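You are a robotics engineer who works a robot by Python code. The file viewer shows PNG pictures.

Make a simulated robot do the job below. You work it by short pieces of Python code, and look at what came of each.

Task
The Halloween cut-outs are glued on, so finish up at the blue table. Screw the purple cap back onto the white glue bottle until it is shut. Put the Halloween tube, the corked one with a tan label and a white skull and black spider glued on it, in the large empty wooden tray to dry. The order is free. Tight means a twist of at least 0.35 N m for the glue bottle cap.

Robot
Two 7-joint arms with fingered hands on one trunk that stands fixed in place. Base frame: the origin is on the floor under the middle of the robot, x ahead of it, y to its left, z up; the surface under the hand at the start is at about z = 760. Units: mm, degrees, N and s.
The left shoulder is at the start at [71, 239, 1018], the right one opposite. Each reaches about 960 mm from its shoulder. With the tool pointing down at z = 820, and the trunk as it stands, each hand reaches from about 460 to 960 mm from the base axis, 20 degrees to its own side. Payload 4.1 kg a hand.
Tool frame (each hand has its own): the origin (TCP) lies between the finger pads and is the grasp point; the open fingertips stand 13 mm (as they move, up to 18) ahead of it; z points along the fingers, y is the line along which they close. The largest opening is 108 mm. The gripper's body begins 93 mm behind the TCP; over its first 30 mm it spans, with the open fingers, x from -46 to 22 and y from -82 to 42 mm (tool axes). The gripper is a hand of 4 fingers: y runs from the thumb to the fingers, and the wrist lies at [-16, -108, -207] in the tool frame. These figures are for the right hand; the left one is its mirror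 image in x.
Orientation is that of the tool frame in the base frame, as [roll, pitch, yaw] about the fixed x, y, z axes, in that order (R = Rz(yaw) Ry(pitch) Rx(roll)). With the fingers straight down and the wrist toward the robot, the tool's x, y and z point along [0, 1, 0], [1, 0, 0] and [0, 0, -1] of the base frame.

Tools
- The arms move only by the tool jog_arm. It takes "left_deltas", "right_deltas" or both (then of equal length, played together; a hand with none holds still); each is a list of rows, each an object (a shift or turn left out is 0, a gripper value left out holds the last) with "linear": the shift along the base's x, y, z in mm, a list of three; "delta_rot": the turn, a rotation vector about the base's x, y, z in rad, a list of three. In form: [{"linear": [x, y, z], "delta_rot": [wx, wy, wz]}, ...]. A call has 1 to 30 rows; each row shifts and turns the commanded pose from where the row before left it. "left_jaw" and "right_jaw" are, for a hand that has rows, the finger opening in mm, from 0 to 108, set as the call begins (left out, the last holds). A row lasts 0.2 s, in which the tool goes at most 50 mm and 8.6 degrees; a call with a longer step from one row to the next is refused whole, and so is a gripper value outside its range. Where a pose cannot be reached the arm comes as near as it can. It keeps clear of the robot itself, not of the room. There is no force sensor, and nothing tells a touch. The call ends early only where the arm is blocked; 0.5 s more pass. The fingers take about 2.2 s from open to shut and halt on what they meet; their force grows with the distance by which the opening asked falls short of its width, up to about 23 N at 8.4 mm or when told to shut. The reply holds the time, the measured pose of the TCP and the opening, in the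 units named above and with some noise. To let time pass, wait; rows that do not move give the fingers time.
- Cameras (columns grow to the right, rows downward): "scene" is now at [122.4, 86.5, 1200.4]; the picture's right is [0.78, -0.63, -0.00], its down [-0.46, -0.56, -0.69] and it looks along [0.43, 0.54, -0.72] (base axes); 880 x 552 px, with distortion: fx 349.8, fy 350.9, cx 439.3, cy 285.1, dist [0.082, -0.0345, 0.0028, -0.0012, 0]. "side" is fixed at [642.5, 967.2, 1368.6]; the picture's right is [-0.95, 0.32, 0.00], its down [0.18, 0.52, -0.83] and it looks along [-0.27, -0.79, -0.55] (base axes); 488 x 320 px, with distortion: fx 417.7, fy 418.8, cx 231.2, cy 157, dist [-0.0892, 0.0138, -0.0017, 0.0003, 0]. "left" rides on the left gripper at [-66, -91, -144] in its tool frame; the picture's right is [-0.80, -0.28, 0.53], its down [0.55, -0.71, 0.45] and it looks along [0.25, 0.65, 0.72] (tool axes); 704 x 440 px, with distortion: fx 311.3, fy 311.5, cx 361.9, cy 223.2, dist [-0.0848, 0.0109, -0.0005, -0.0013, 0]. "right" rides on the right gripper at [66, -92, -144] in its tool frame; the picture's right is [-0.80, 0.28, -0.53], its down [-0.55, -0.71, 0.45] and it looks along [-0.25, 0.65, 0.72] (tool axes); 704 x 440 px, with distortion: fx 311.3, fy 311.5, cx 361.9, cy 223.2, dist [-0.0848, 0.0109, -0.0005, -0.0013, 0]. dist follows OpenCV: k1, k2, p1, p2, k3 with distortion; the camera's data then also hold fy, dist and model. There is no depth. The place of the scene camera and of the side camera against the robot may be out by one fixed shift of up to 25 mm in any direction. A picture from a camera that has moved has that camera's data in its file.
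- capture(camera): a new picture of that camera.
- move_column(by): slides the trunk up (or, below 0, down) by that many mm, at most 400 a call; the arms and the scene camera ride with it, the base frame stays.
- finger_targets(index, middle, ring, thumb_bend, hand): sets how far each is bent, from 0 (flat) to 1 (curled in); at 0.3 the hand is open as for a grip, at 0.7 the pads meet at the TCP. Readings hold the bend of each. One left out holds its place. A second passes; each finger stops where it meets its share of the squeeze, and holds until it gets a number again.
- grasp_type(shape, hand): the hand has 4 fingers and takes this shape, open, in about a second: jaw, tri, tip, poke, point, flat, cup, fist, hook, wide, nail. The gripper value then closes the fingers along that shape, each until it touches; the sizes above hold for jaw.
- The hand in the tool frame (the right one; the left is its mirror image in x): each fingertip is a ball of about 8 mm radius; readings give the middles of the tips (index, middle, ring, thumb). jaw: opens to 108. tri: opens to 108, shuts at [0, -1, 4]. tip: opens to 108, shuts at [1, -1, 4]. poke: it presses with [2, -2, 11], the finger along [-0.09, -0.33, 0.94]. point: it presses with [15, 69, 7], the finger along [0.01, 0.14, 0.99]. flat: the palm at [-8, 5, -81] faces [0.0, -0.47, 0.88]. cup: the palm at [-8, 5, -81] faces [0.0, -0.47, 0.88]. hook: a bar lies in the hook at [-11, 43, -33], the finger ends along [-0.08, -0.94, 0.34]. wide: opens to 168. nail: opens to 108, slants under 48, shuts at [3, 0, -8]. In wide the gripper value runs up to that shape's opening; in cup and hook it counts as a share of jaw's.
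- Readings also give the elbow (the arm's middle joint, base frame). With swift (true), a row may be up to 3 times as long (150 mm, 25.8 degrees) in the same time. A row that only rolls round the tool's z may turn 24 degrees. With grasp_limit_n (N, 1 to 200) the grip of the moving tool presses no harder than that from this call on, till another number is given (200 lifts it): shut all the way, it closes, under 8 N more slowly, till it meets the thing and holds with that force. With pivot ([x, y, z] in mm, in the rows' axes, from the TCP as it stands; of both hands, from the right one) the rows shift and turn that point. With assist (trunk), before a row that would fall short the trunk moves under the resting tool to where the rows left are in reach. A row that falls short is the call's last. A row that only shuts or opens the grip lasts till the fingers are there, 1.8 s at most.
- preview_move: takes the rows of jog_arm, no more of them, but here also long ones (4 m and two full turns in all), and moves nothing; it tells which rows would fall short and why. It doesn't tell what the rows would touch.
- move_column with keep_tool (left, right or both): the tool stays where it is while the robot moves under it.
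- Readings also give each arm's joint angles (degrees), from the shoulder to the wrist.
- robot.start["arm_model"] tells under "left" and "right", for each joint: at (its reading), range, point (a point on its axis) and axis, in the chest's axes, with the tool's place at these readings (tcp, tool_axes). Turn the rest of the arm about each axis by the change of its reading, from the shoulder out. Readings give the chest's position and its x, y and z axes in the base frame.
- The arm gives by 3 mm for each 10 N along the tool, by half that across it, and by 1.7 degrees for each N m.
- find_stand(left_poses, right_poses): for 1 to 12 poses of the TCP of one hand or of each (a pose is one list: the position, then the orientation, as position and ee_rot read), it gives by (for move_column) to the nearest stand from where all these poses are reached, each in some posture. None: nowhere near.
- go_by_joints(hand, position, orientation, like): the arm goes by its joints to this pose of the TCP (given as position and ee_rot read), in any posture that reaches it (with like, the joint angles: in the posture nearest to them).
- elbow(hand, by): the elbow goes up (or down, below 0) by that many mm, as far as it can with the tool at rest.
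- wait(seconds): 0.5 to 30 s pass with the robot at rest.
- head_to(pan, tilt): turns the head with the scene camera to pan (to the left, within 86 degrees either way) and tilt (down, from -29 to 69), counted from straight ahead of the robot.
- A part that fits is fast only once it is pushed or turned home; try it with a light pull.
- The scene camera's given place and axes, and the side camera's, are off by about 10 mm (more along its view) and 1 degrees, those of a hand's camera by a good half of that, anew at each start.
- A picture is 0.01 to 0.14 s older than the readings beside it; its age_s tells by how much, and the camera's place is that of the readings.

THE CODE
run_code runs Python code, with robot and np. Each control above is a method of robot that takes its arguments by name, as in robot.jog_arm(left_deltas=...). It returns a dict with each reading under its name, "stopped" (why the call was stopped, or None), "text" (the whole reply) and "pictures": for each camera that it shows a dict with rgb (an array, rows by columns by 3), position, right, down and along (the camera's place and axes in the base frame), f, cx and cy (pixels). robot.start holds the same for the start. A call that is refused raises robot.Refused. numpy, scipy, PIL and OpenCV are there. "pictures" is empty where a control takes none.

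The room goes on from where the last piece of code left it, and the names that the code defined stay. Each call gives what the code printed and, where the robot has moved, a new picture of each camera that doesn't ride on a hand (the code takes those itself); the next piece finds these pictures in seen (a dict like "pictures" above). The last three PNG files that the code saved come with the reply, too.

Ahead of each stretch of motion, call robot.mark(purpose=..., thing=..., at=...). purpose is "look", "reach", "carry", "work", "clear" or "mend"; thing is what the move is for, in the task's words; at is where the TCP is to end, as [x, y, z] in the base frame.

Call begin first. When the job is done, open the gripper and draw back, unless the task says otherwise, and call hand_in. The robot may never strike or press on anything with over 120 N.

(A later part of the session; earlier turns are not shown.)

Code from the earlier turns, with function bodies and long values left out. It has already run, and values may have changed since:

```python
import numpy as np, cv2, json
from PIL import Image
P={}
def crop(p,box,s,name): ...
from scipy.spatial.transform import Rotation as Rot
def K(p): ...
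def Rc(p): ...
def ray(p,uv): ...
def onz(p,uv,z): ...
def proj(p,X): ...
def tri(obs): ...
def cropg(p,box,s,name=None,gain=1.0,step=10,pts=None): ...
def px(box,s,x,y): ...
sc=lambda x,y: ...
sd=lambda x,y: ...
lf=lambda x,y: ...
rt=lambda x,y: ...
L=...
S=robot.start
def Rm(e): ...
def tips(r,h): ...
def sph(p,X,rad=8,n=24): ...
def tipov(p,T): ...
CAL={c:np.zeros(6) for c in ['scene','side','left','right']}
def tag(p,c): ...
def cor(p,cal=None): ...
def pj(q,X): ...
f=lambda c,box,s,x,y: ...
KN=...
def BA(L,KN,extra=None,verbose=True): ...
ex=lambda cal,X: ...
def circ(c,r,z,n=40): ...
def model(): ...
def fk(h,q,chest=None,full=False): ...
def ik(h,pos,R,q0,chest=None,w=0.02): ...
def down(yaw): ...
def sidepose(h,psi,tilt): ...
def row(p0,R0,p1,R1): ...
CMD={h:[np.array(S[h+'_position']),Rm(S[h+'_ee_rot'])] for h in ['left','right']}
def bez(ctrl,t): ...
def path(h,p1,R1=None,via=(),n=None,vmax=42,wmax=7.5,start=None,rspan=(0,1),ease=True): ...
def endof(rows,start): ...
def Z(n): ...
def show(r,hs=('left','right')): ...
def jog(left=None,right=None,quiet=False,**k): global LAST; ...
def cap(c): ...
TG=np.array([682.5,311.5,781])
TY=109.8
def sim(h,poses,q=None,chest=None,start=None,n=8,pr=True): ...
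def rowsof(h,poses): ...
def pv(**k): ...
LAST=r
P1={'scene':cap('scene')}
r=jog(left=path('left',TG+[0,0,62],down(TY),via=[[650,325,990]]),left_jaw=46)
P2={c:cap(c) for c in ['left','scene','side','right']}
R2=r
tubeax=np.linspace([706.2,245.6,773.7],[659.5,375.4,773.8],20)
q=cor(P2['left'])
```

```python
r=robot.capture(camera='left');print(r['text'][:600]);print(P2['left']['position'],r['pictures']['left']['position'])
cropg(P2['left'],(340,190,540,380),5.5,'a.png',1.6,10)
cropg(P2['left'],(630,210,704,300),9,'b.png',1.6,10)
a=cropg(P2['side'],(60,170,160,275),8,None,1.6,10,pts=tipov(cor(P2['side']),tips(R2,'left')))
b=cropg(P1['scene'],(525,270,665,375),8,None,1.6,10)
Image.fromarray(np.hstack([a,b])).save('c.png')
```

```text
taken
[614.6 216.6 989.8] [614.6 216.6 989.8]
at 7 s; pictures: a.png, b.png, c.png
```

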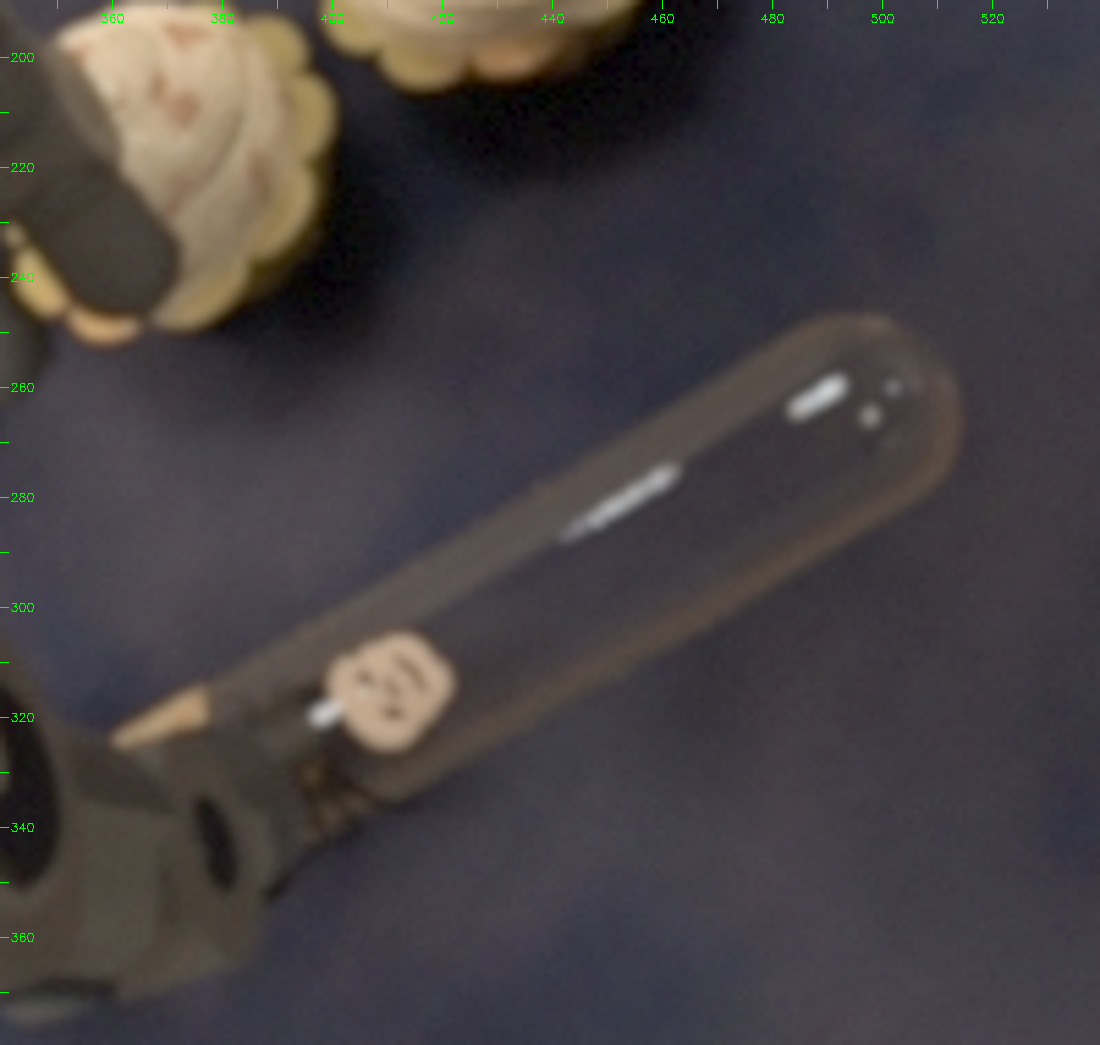

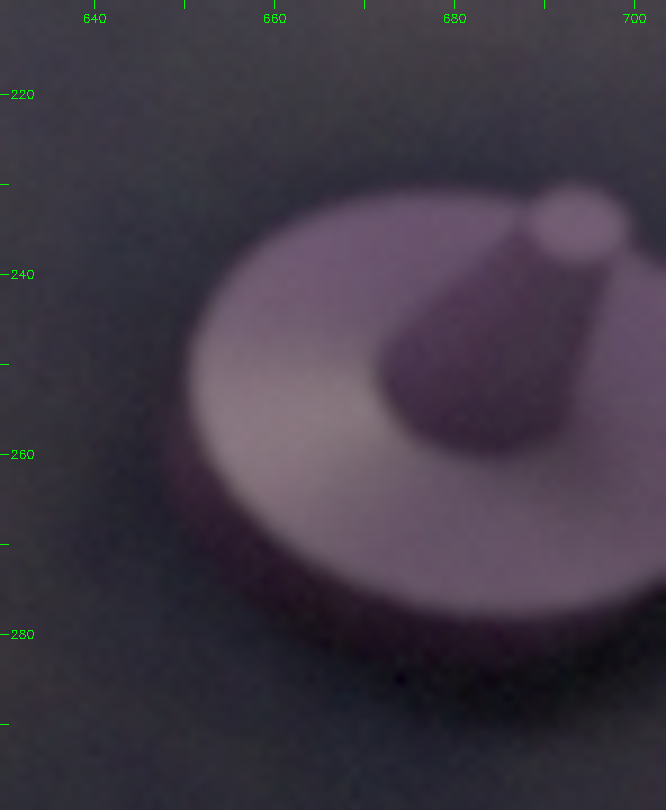

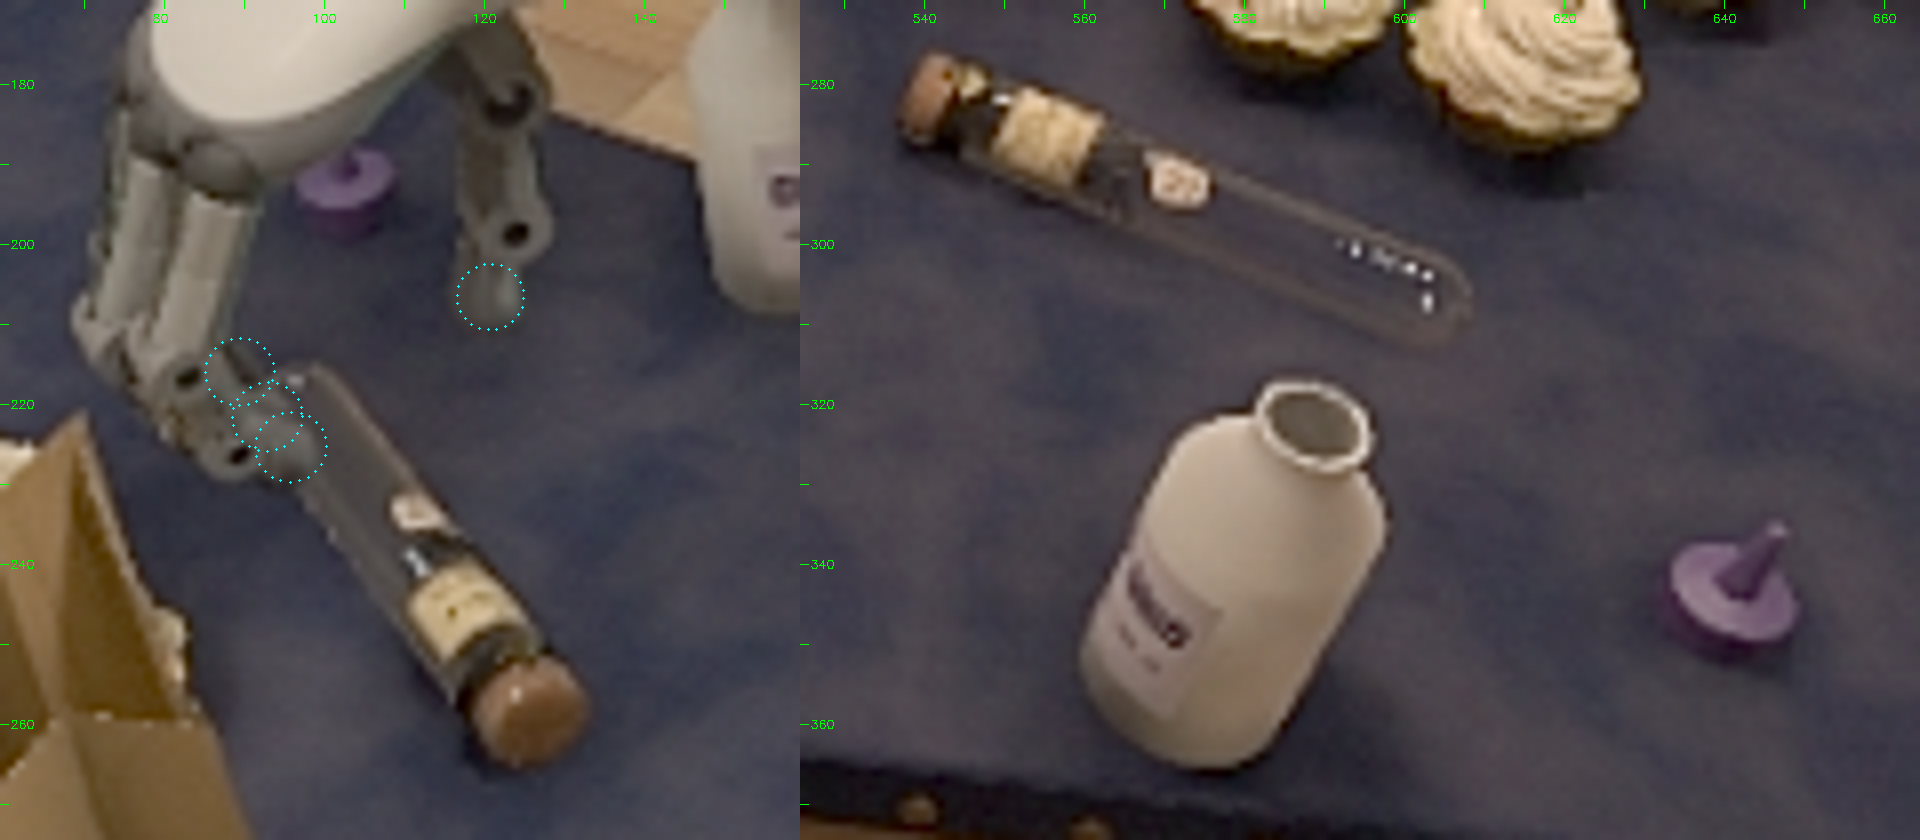

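```python
HC={}
for h in ['left','right']:
    R=Rm(S[h+'_ee_rot']);p=P[h];HC[h]=(R.T@(p['position']-np.array(S[h+'_position'])),Rc(p)@R);print(HC[h])
def tcp_from(p):
    h=p['cam'];R=Rc(p).T@HC[h][1];U,_,V=np.linalg.svd(R);R=U@V;return p['position']-R@HC[h][0],R
t,R=tcp_from(P2['left']);print(t,Rot.from_matrix(R).as_euler('xyz',degrees=True))
g=lambda p,box,s,x,y:(p,px(box,s,x,y))
L['skull']+=[g(P2['left'],(340,190),5.5,390,691),g(P1['scene'],(525,270),8,1180-800,184)]
L['tubeend']+=[g(P2['left'],(340,190),5.5,856,410),g(P1['scene'],(525,270),8,1422-800,298)]
L['captip']+=[g(P2['left'],(630,210),9,578,223),g(P1['scene'],(525,270),8,1778-800,529)]
L['captop']+=[g(P1['scene'],(525,270),8,1735-800,591)]
L['mouth']+=[g(P1['scene'],(525,270),8,1314-800,426)]
T2=t+np.array(R2['left_fingertips'])@R.T
KN+=[(T2[0],g(P2['left'],(340,190),5.5,120,255),2),(T2[3],g(P2['side'],(60,170),8,492,295),1),(T2[2],g(P2['side'],(60,170),8,288,448),1)]
cal,X=BA(L,KN,ex); CAL.update(cal)
def cyl(a,b,r,n=12):
    a,b=np.array(a),np.array(b);return np.linspace(a,b,n)
q=cor(P2['left'])
# tube radius from its two edges
def planedist(q,uv1,uv2,X):
    o,d1=ray(q,uv1);_,d2=ray(q,uv2);n=np.cross(d1,d2);n/=np.linalg.norm(n);return (X-o)@n
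for e in [((210,685),(790,338)),((400,802),(900,515))]:
    print([planedist(q,px((340,190),5.5,*e[0]),px((340,190),5.5,*e[1]),X[k]).round(1) for k in ['tubeend','cork']])
```

```text
(array([ -65.8519255 ,  -94.95418127, -143.79008091]), array([[-0.79767132, -0.27980644,  0.53426539],
       [ 0.54837846, -0.70535745,  0.44924296],
       [ 0.25105626,  0.65125873,  0.71616277]]))
(array([  64.35994883,  -91.58781025, -144.        ]), array([[-0.79709725,  0.28420924, -0.5328    ],
       [-0.54996888, -0.70586095,  0.4463    ],
       [-0.24923286,  0.648866  ,  0.7189    ]]))
[682.12543124 310.26797721 845.94247959] [1.79977935e+02 9.06587810e-02 1.09578728e+02]
scene [ 7.51 -2.66 -0.1   0.47  0.21  1.24]
side [ -0.99 -13.11   3.97   0.37   0.29   0.53]
left [-1.08  1.15  9.81 -0.16 -0.02 -0.24]
right [-2.17  1.48 -0.76  0.15  0.29  0.2 ]
captip [686.6 149.1 797.2] +- [0.8 0.8 1.3] [[-0.1, -0.2], [0.2, 0.3], [0.3, -0.1], [-0.2, 0.1], [-0.1, -0.1], [0.2, 0.3]]
captop [686.6 149.2 772.6] +- [0.9 0.8 1.4] [[-0.2, 0.0], [0.1, 0.1], [0.3, -0.1], [0.2, -0.1], [-0.0, -0.1]]
mouth [565.7 214.5 864.5] +- [1.  1.  1.2] [[0.2, -0.3], [0.1, 0.0], [0.1, 0.3], [0.1, 0.1]]
skull [678.3 308.3 784.6] +- [0.7 0.8 1.1] [[0.2, -0.1], [-0.0, 0.0], [0.2, 0.1], [0.3, 0.2], [-0.2, 0.1], [-0.2, -0.3]]
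tubeend [705.6 247.2 774.2] +- [0.8 0.8 1.3] [[-1.3, 0.2], [0.2, 0.1], [-0.8, -0.4], [-0.5, -0.2], [0.6, -0.2], [0.4, 0.1]]
cork [659.1 375.8 774.1] +- [1.2 1.  1.4] [[0.5, -0.1], [-0.2, -0.3], [-0.1, 0.8]]
trayNR [325.1 374.2 799.9] +- [0.9 1.2 1.3] [[0.2, 0.0], [-0.4, 0.3], [0.0, 0.2]]
trayFR [469.5 454.1 799.8] +- [0.9 1.  1.2] [[-0.2, 0.1], [0.4, -0.3], [-0.4, -0.7]]
trayNL [209.1 579.8 799.8] +- [1.6 1.8 1.3] [[0.1, 0.1], [0.0, 0.1]]
trayFRb [470.5 454.3 762.6] +- [1.1 1.2 1.5] [[-0.6, 0.4], [-0.0, -0.3]]
[[-0.2, 0.7], [0.2, -0.4], [0.3, -0.1], [0.3, -0.7], [-0.1, -0.3], [0.5, -0.3], [-0.2, -0.1], [0.2, 0.0], [1.6, 1.0], [0.1, -1.4], [-0.4, 1.7], [-1.7, -1.1], [-0.3, -0.2], [0.3, -0.3], [-0.3, 0.7], [0.6, -0.5], [0.3, 2.4], [-1.0, 0.6], [-0.5, 0.3]]
[np.float64(11.6), np.float64(12.3)]
[np.float64(-13.1), np.float64(-13.4)]
at 7 s; pictures: none, as the robot has not moved
```

```python
CMD['left']=[np.array([681.3,310.3,846.4]),Rm([179.9,0.1,109.55])]
TG=np.array([685.2,302.5,777.0])
robot.mark(purpose='reach',thing='Halloween tube',at=[float(v) for v in TG])
r=jog(left=path('left',TG,down(TY),via=[TG+[0,0,40]],n=5))
p=cap('left');s_=cap('side')
cropg(p,(250,150,560,420),3.5,'a.png',1.6,10)
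cropg(s_,(60,180,170,290),7,'b.png',1.6,10)
```

```text
clock 7.9 stopped None chest [4.7, -0.6, 1167.9]
left [685.8, 300.8, 777.2] [180.0, -0.2, 110.1] w 46.8 err [ 0.6 -1.7  0.2] [0.19 0.07 0.3 ] 
   tips [[-9.0, 29.3, 3.9], [10.4, 30.1, 3.5], [27.2, 30.7, 0.1], [3.1, -30.9, 2.8]] bend [0.53, 0.53, 0.53, 0.52] 
   q [32.0, 41.9, -40.5, 100.5, 18.3, -80.8, 67.3] elbow [289.4, 457.4, 937.6]
at 8 s; pictures: scene, side, a.png, b.png
```

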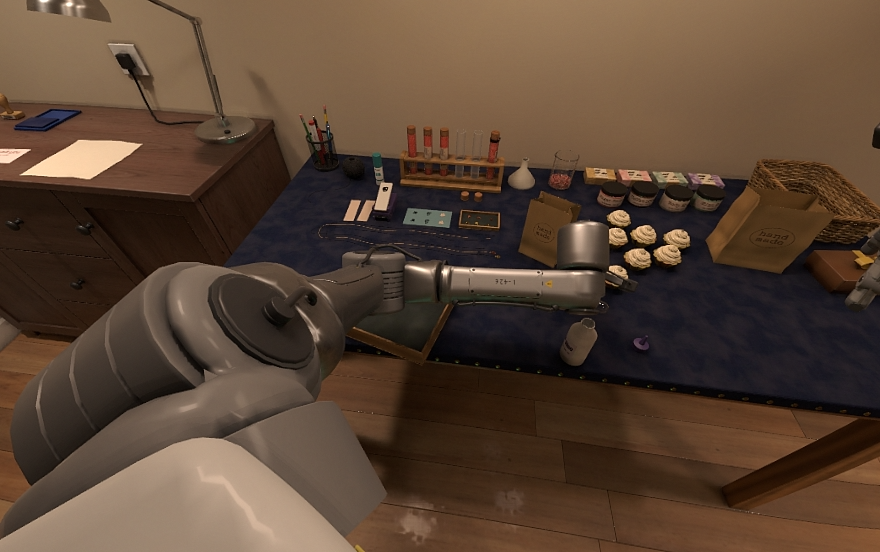

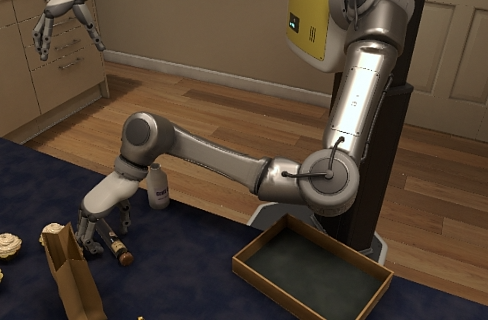

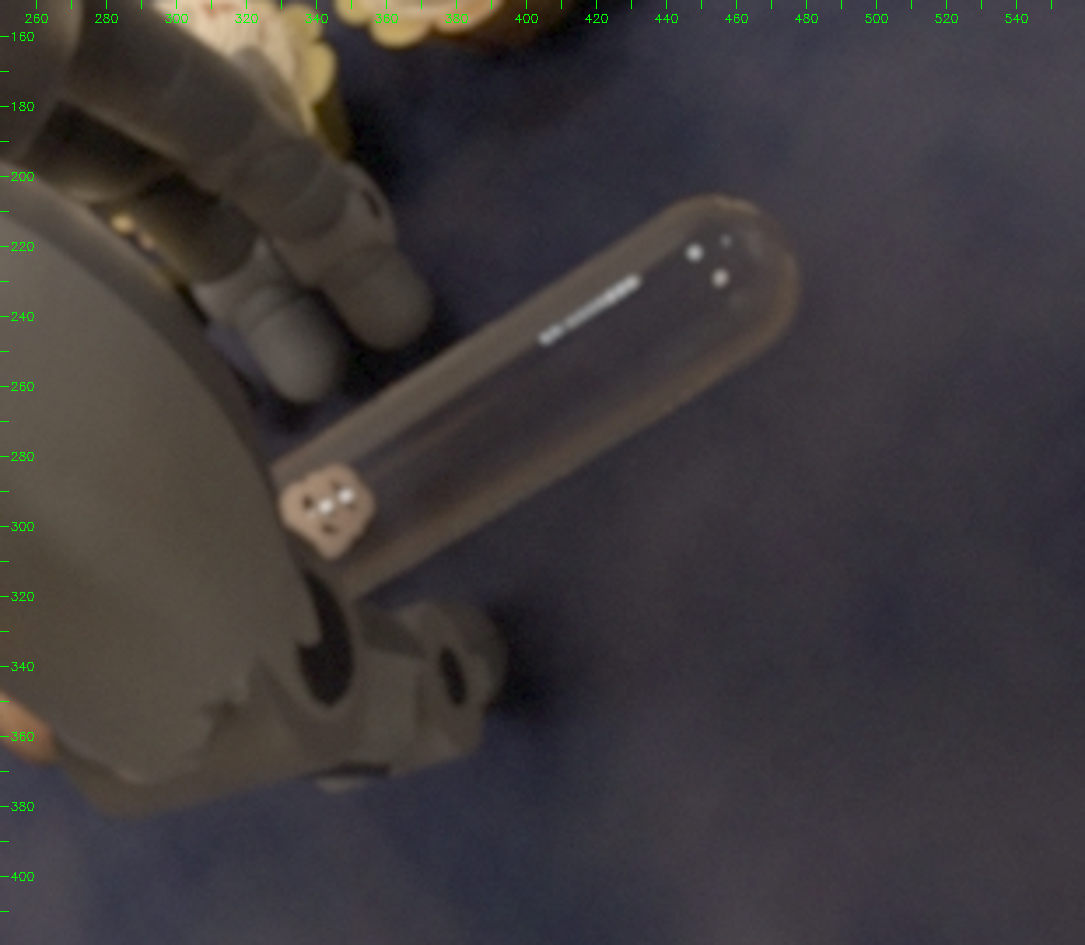

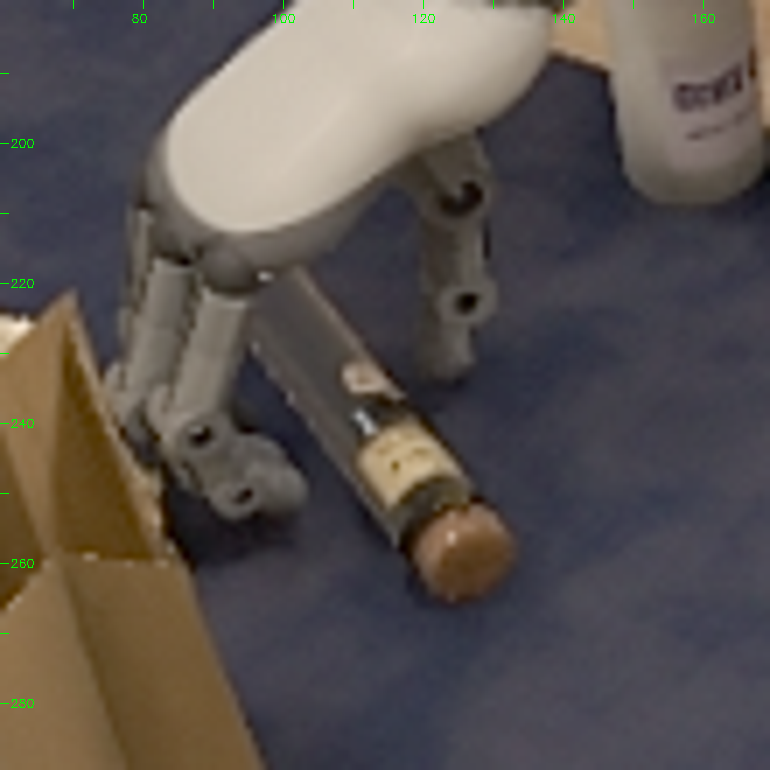

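```python
P3={'left':p}
r=jog(left=Z(1),left_jaw=0,grasp_limit_n=10)
p=cap('left');s_=cap('side');P4={'left':p}
cropg(p,(250,150,560,420),3.5,'a.png',1.6,10)
cropg(s_,(60,180,170,290),7,'b.png',1.6,10)
```

```text
clock 9.8 stopped None chest [4.7, -0.6, 1167.9]
left [685.9, 301.4, 778.4] [179.9, -0.2, 110.1] w 19.8 err [ 0.7 -1.1  1.4] [ 0.22 -0.03  0.3 ] 
   tips [[-8.3, 15.4, 3.5], [9.7, 14.6, 4.2], [27.0, 13.6, 1.0], [0.8, -22.7, 2.6]] bend [0.64, 0.64, 0.65, 0.6] 
   q [32.0, 41.9, -40.5, 100.5, 18.2, -80.9, 67.3] elbow [289.4, 457.4, 937.6]
at 10 s; pictures: scene, side, a.png, b.png
```

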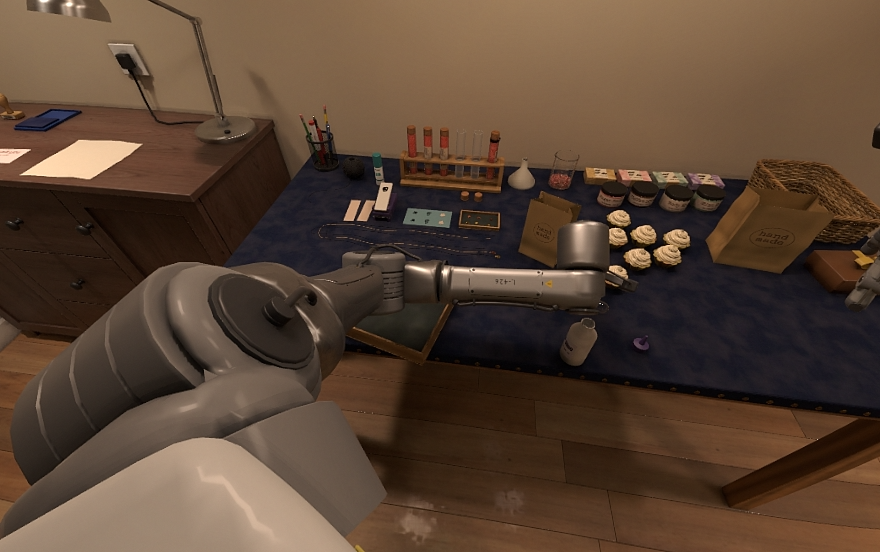

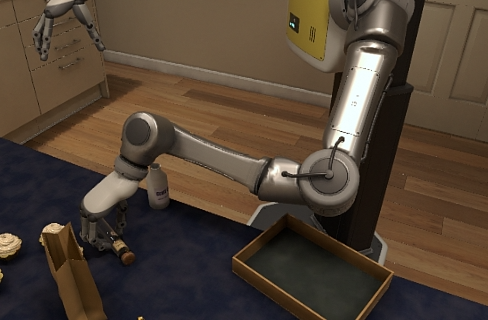

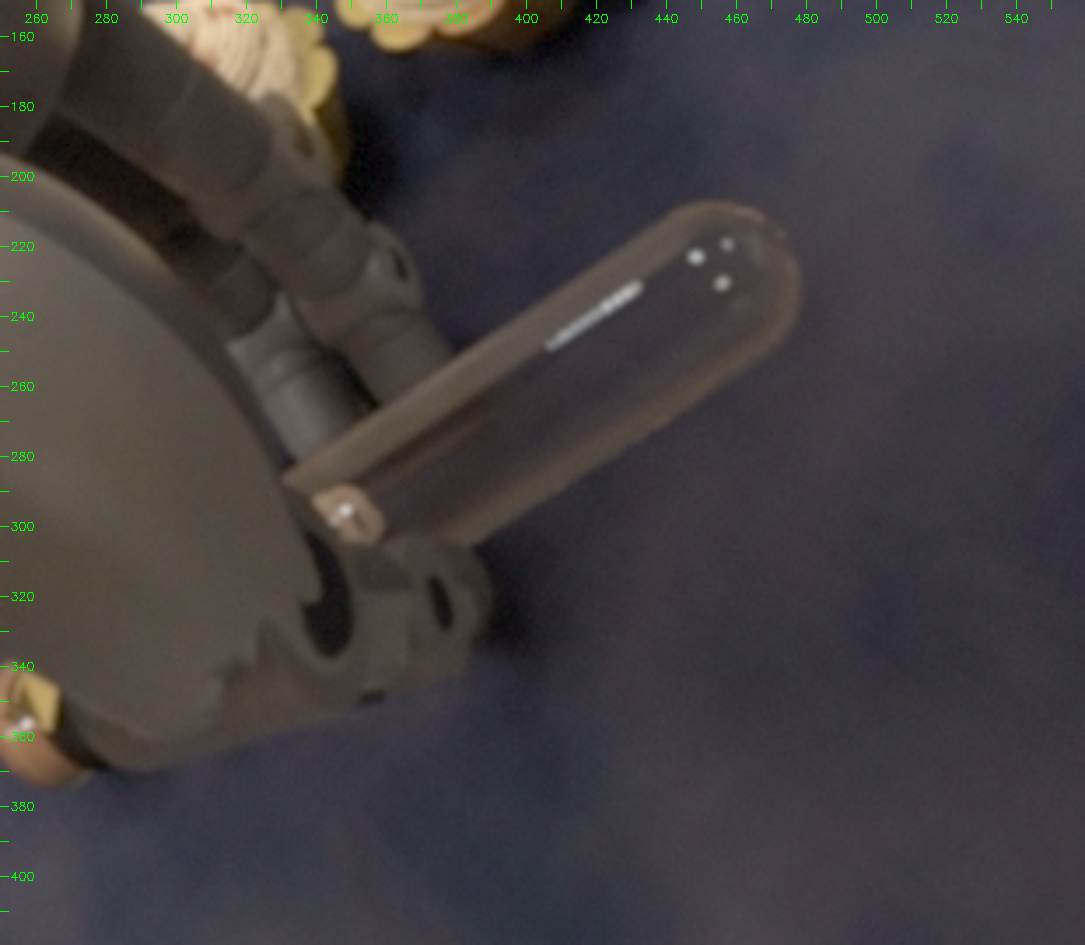

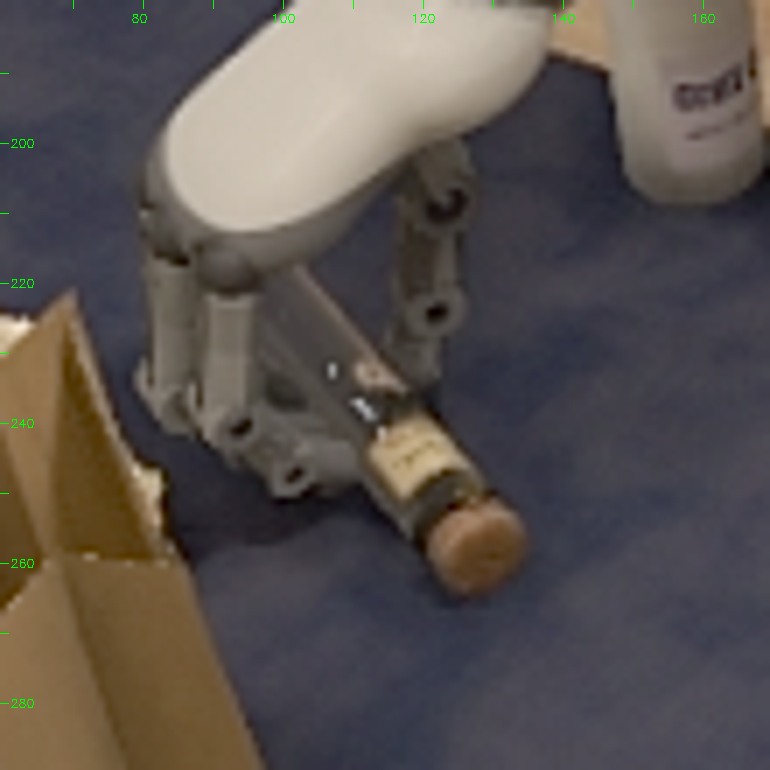

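```python
TP=np.array([343,514,782.]);
rows=path('left',[343,514,835],down(107),via=[[685,302,900],[600,350,890],[343,514,900]],vmax=40)
pv(left_deltas=rows+[{'linear':[0,0,-55]}])
print(np.round([endof(rows[:i+1],CMD['left'])[0] for i in range(len(rows))]).tolist())
robot.mark(purpose='carry',thing='Halloween tube',at=TP.tolist())
r=jog(left=rows)
P5={c:cap(c) for c in ['left','side','scene']};R5=r
cropg(P5['left'],(0,0,704,440),1.8,'a.png',1.6,20)
cropg(P5['side'],(220,160,410,320),5,'b.png',1.6,10)
```

```text
every row is in reach
[[685.0, 303.0, 789.0], [683.0, 304.0, 807.0], [676.0, 308.0, 828.0], [662.0, 316.0, 849.0], [639.0, 330.0, 865.0], [611.0, 347.0, 875.0], [580.0, 365.0, 881.0], [548.0, 385.0, 884.0], [515.0, 405.0, 885.0], [483.0, 426.0, 885.0], [452.0, 445.0, 882.0], [423.0, 463.0, 878.0], [398.0, 479.0, 873.0], [375.0, 493.0, 866.0], [358.0, 505.0, 858.0], [346.0, 512.0, 847.0], [343.0, 514.0, 835.0]]
clock 13.7 stopped None chest [3.8, 2.6, 1166.7]
left [342.8, 513.1, 834.4] [-179.9, -0.2, 107.5] w 0.0 err [-0.2 -0.9 -0.6] [0.16 0.15 0.5 ] 
   tips [[-8.8, 4.1, 5.1], [9.4, 2.3, 2.7], [27.7, 5.0, -0.1], [-1.6, -3.8, 3.0]] bend [0.7, 0.71, 0.71, 0.7] 
   q [-41.5, 60.3, 14.9, 141.4, 29.9, -63.0, 49.8] elbow [-104.0, 562.2, 1035.2]
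at 14 s; pictures: scene, side, a.png, b.png
```

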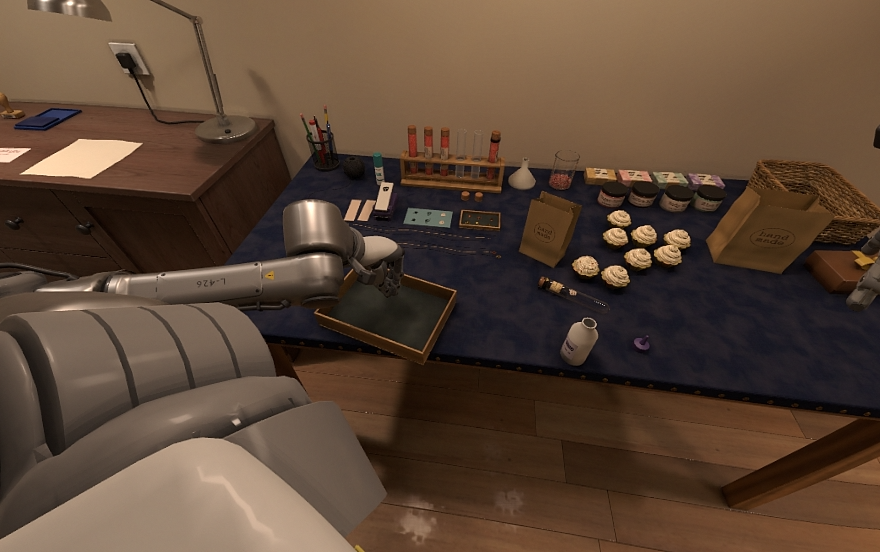

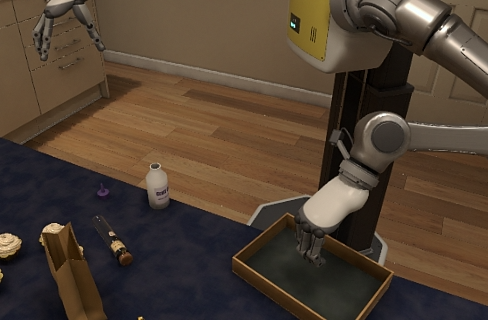

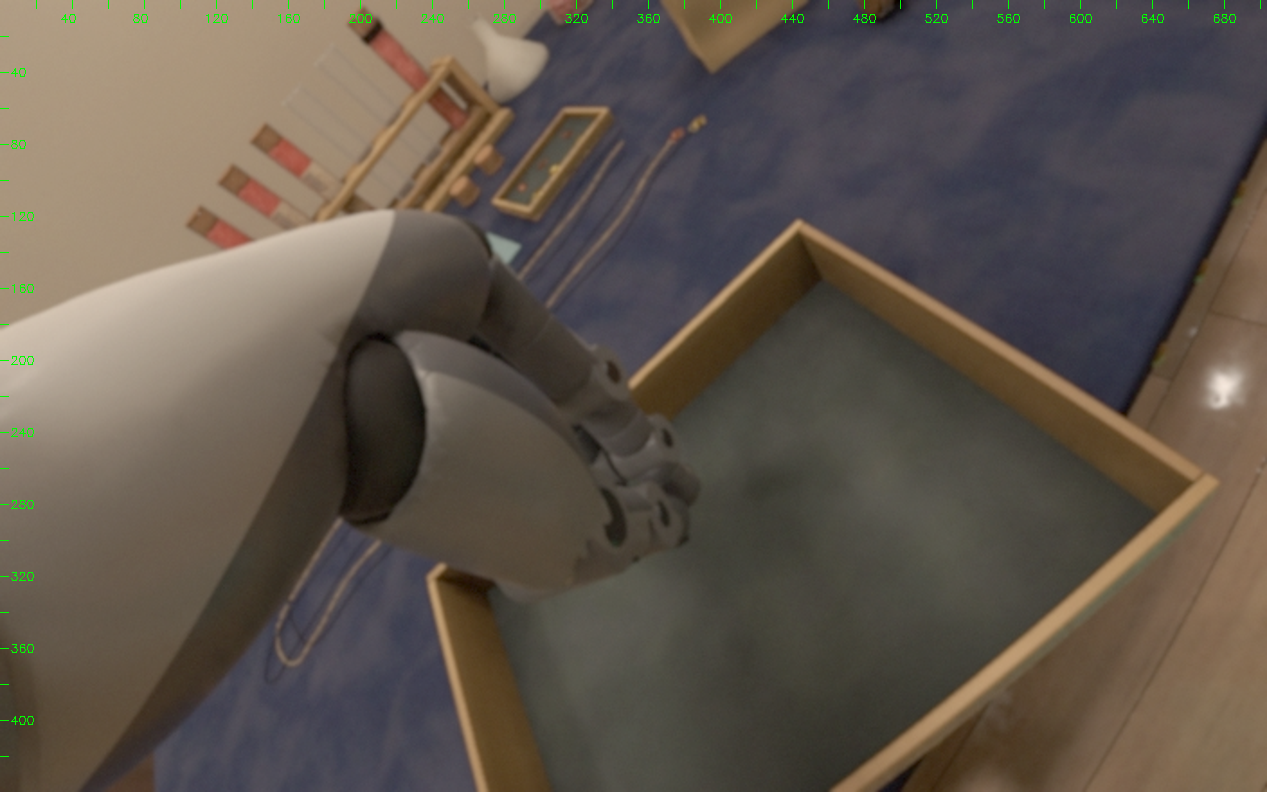

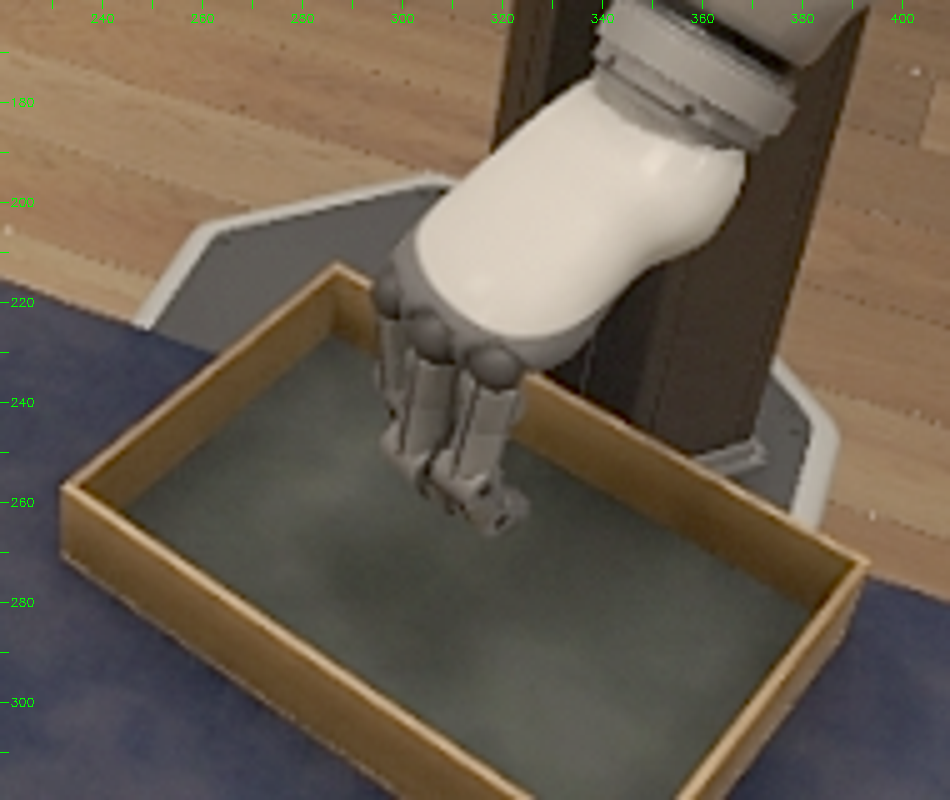

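```python
P5['right']=cap('right')
a=cropg(P1['scene'],(525,265,625,325),9,None,1.6,10);b=cropg(P5['scene'],(525,265,625,325),9,None,1.6,10)
Image.fromarray(np.vstack([a,b])).save('a.png')
a=cropg(P['side'],(80,205,145,275),9,None,1.6,10);b=cropg(P5['side'],(80,205,145,275),9,None,1.6,10)
Image.fromarray(np.hstack([a,b])).save('b.png')
a=cropg(P2['right'],(0,200,110,280),7,None,1.6,10);b=cropg(P5['right'],(0,200,110,280),7,None,1.6,10)
Image.fromarray(np.hstack([a,b])).save('c.png')
```

```text
at 14 s; pictures: a.png, b.png, c.png
```

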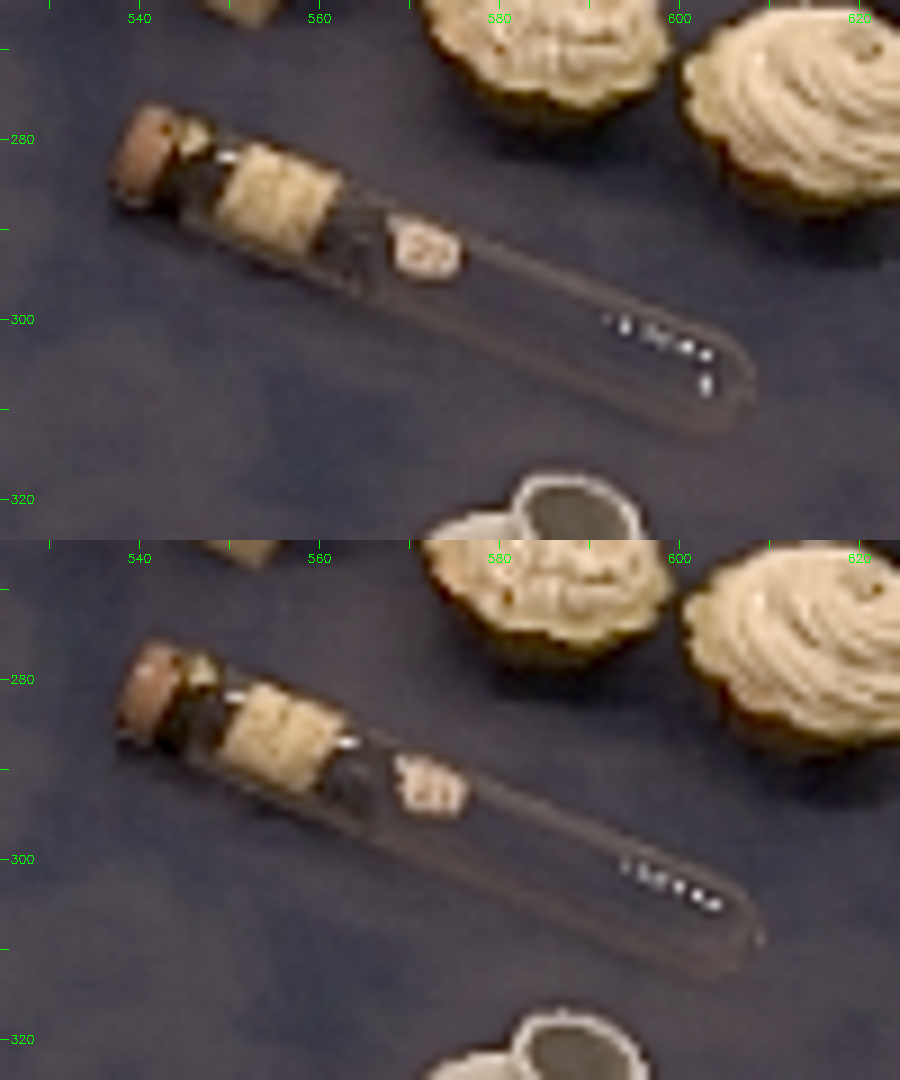

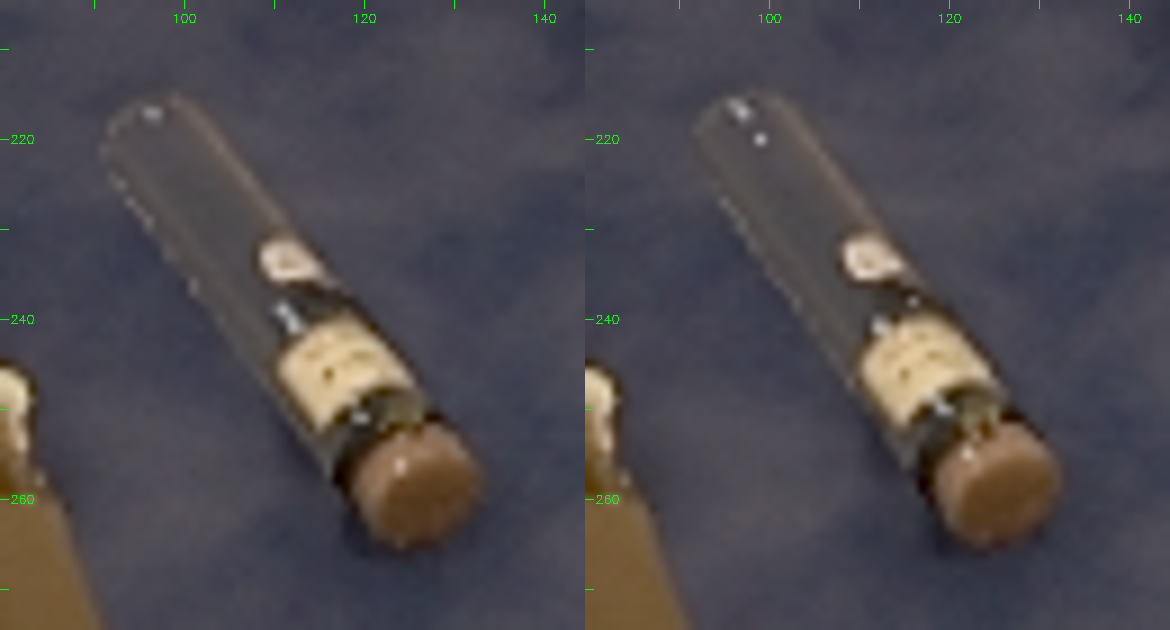

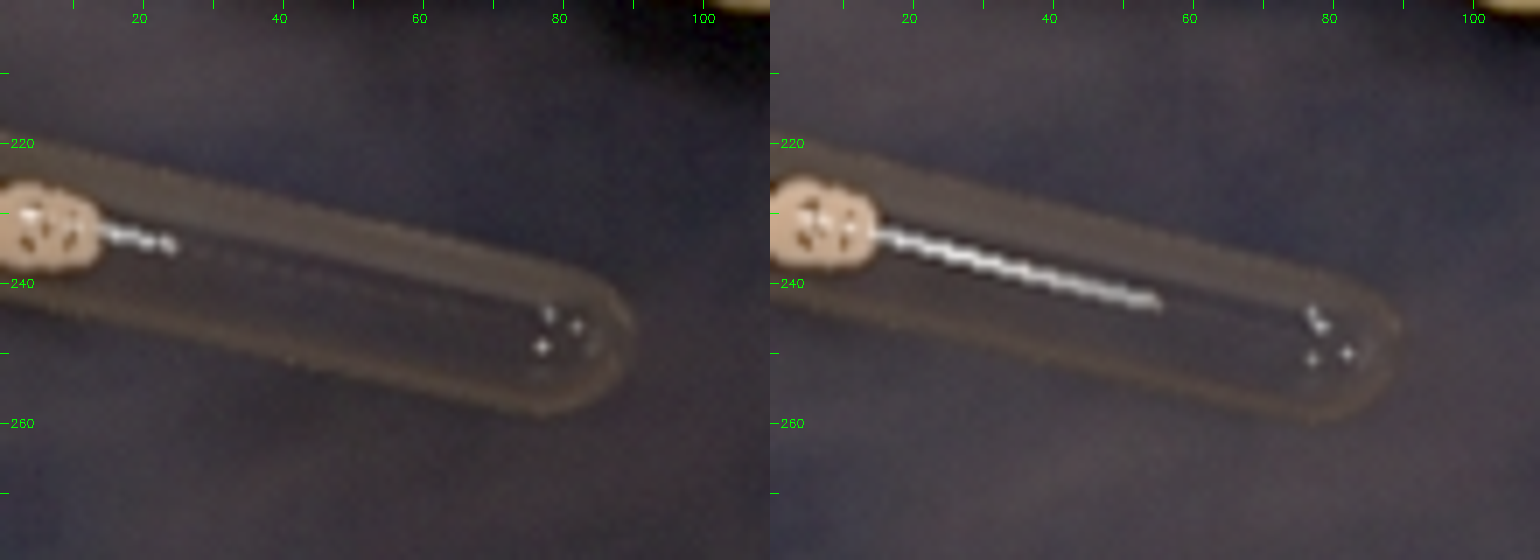

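```python
L['skull']+=[g(P3['left'],(250,150),3.5,327,509)]
L['tubeend']+=[g(P3['left'],(250,150),3.5,712,286)]
q3=cor(P3['left']);q5=cor(P5['left'])
cropg(P5['left'],(400,100,700,320),4,'a.png',1.6,10)
a=cropg(P5['left'],(360,50,410,90),10,None,1.6,10);b=cropg(P['left'],(385,210,435,250),10,None,1.6,10);c=cropg(P2['left'],(210,350,260,390),10,None,1.6,10)
d=cropg(P['scene'],(480,185,530,225),10,None,1.6,10)
Image.fromarray(np.vstack([np.hstack([a,b]),np.hstack([c,d])])).save('b.png')
t3,R3=tcp_from(P3['left']);print(t3,tcp_from(P4['left'])[0])
T3=t3+np.array([[-9.0, 29.3, 3.9], [10.4, 30.1, 3.5], [27.2, 30.7, 0.1], [3.1, -30.9, 2.8]])@R3.T
cropg(P3['left'],(300,190,410,380),6,'c.png',1.9,10,pts=np.vstack([sph(q3,x,6.5) for x in T3]))
```

```text
[685.93220606 301.71825331 777.00923333] [686.04251872 301.30631815 777.59858119]
at 14 s; pictures: a.png, b.png, c.png
```

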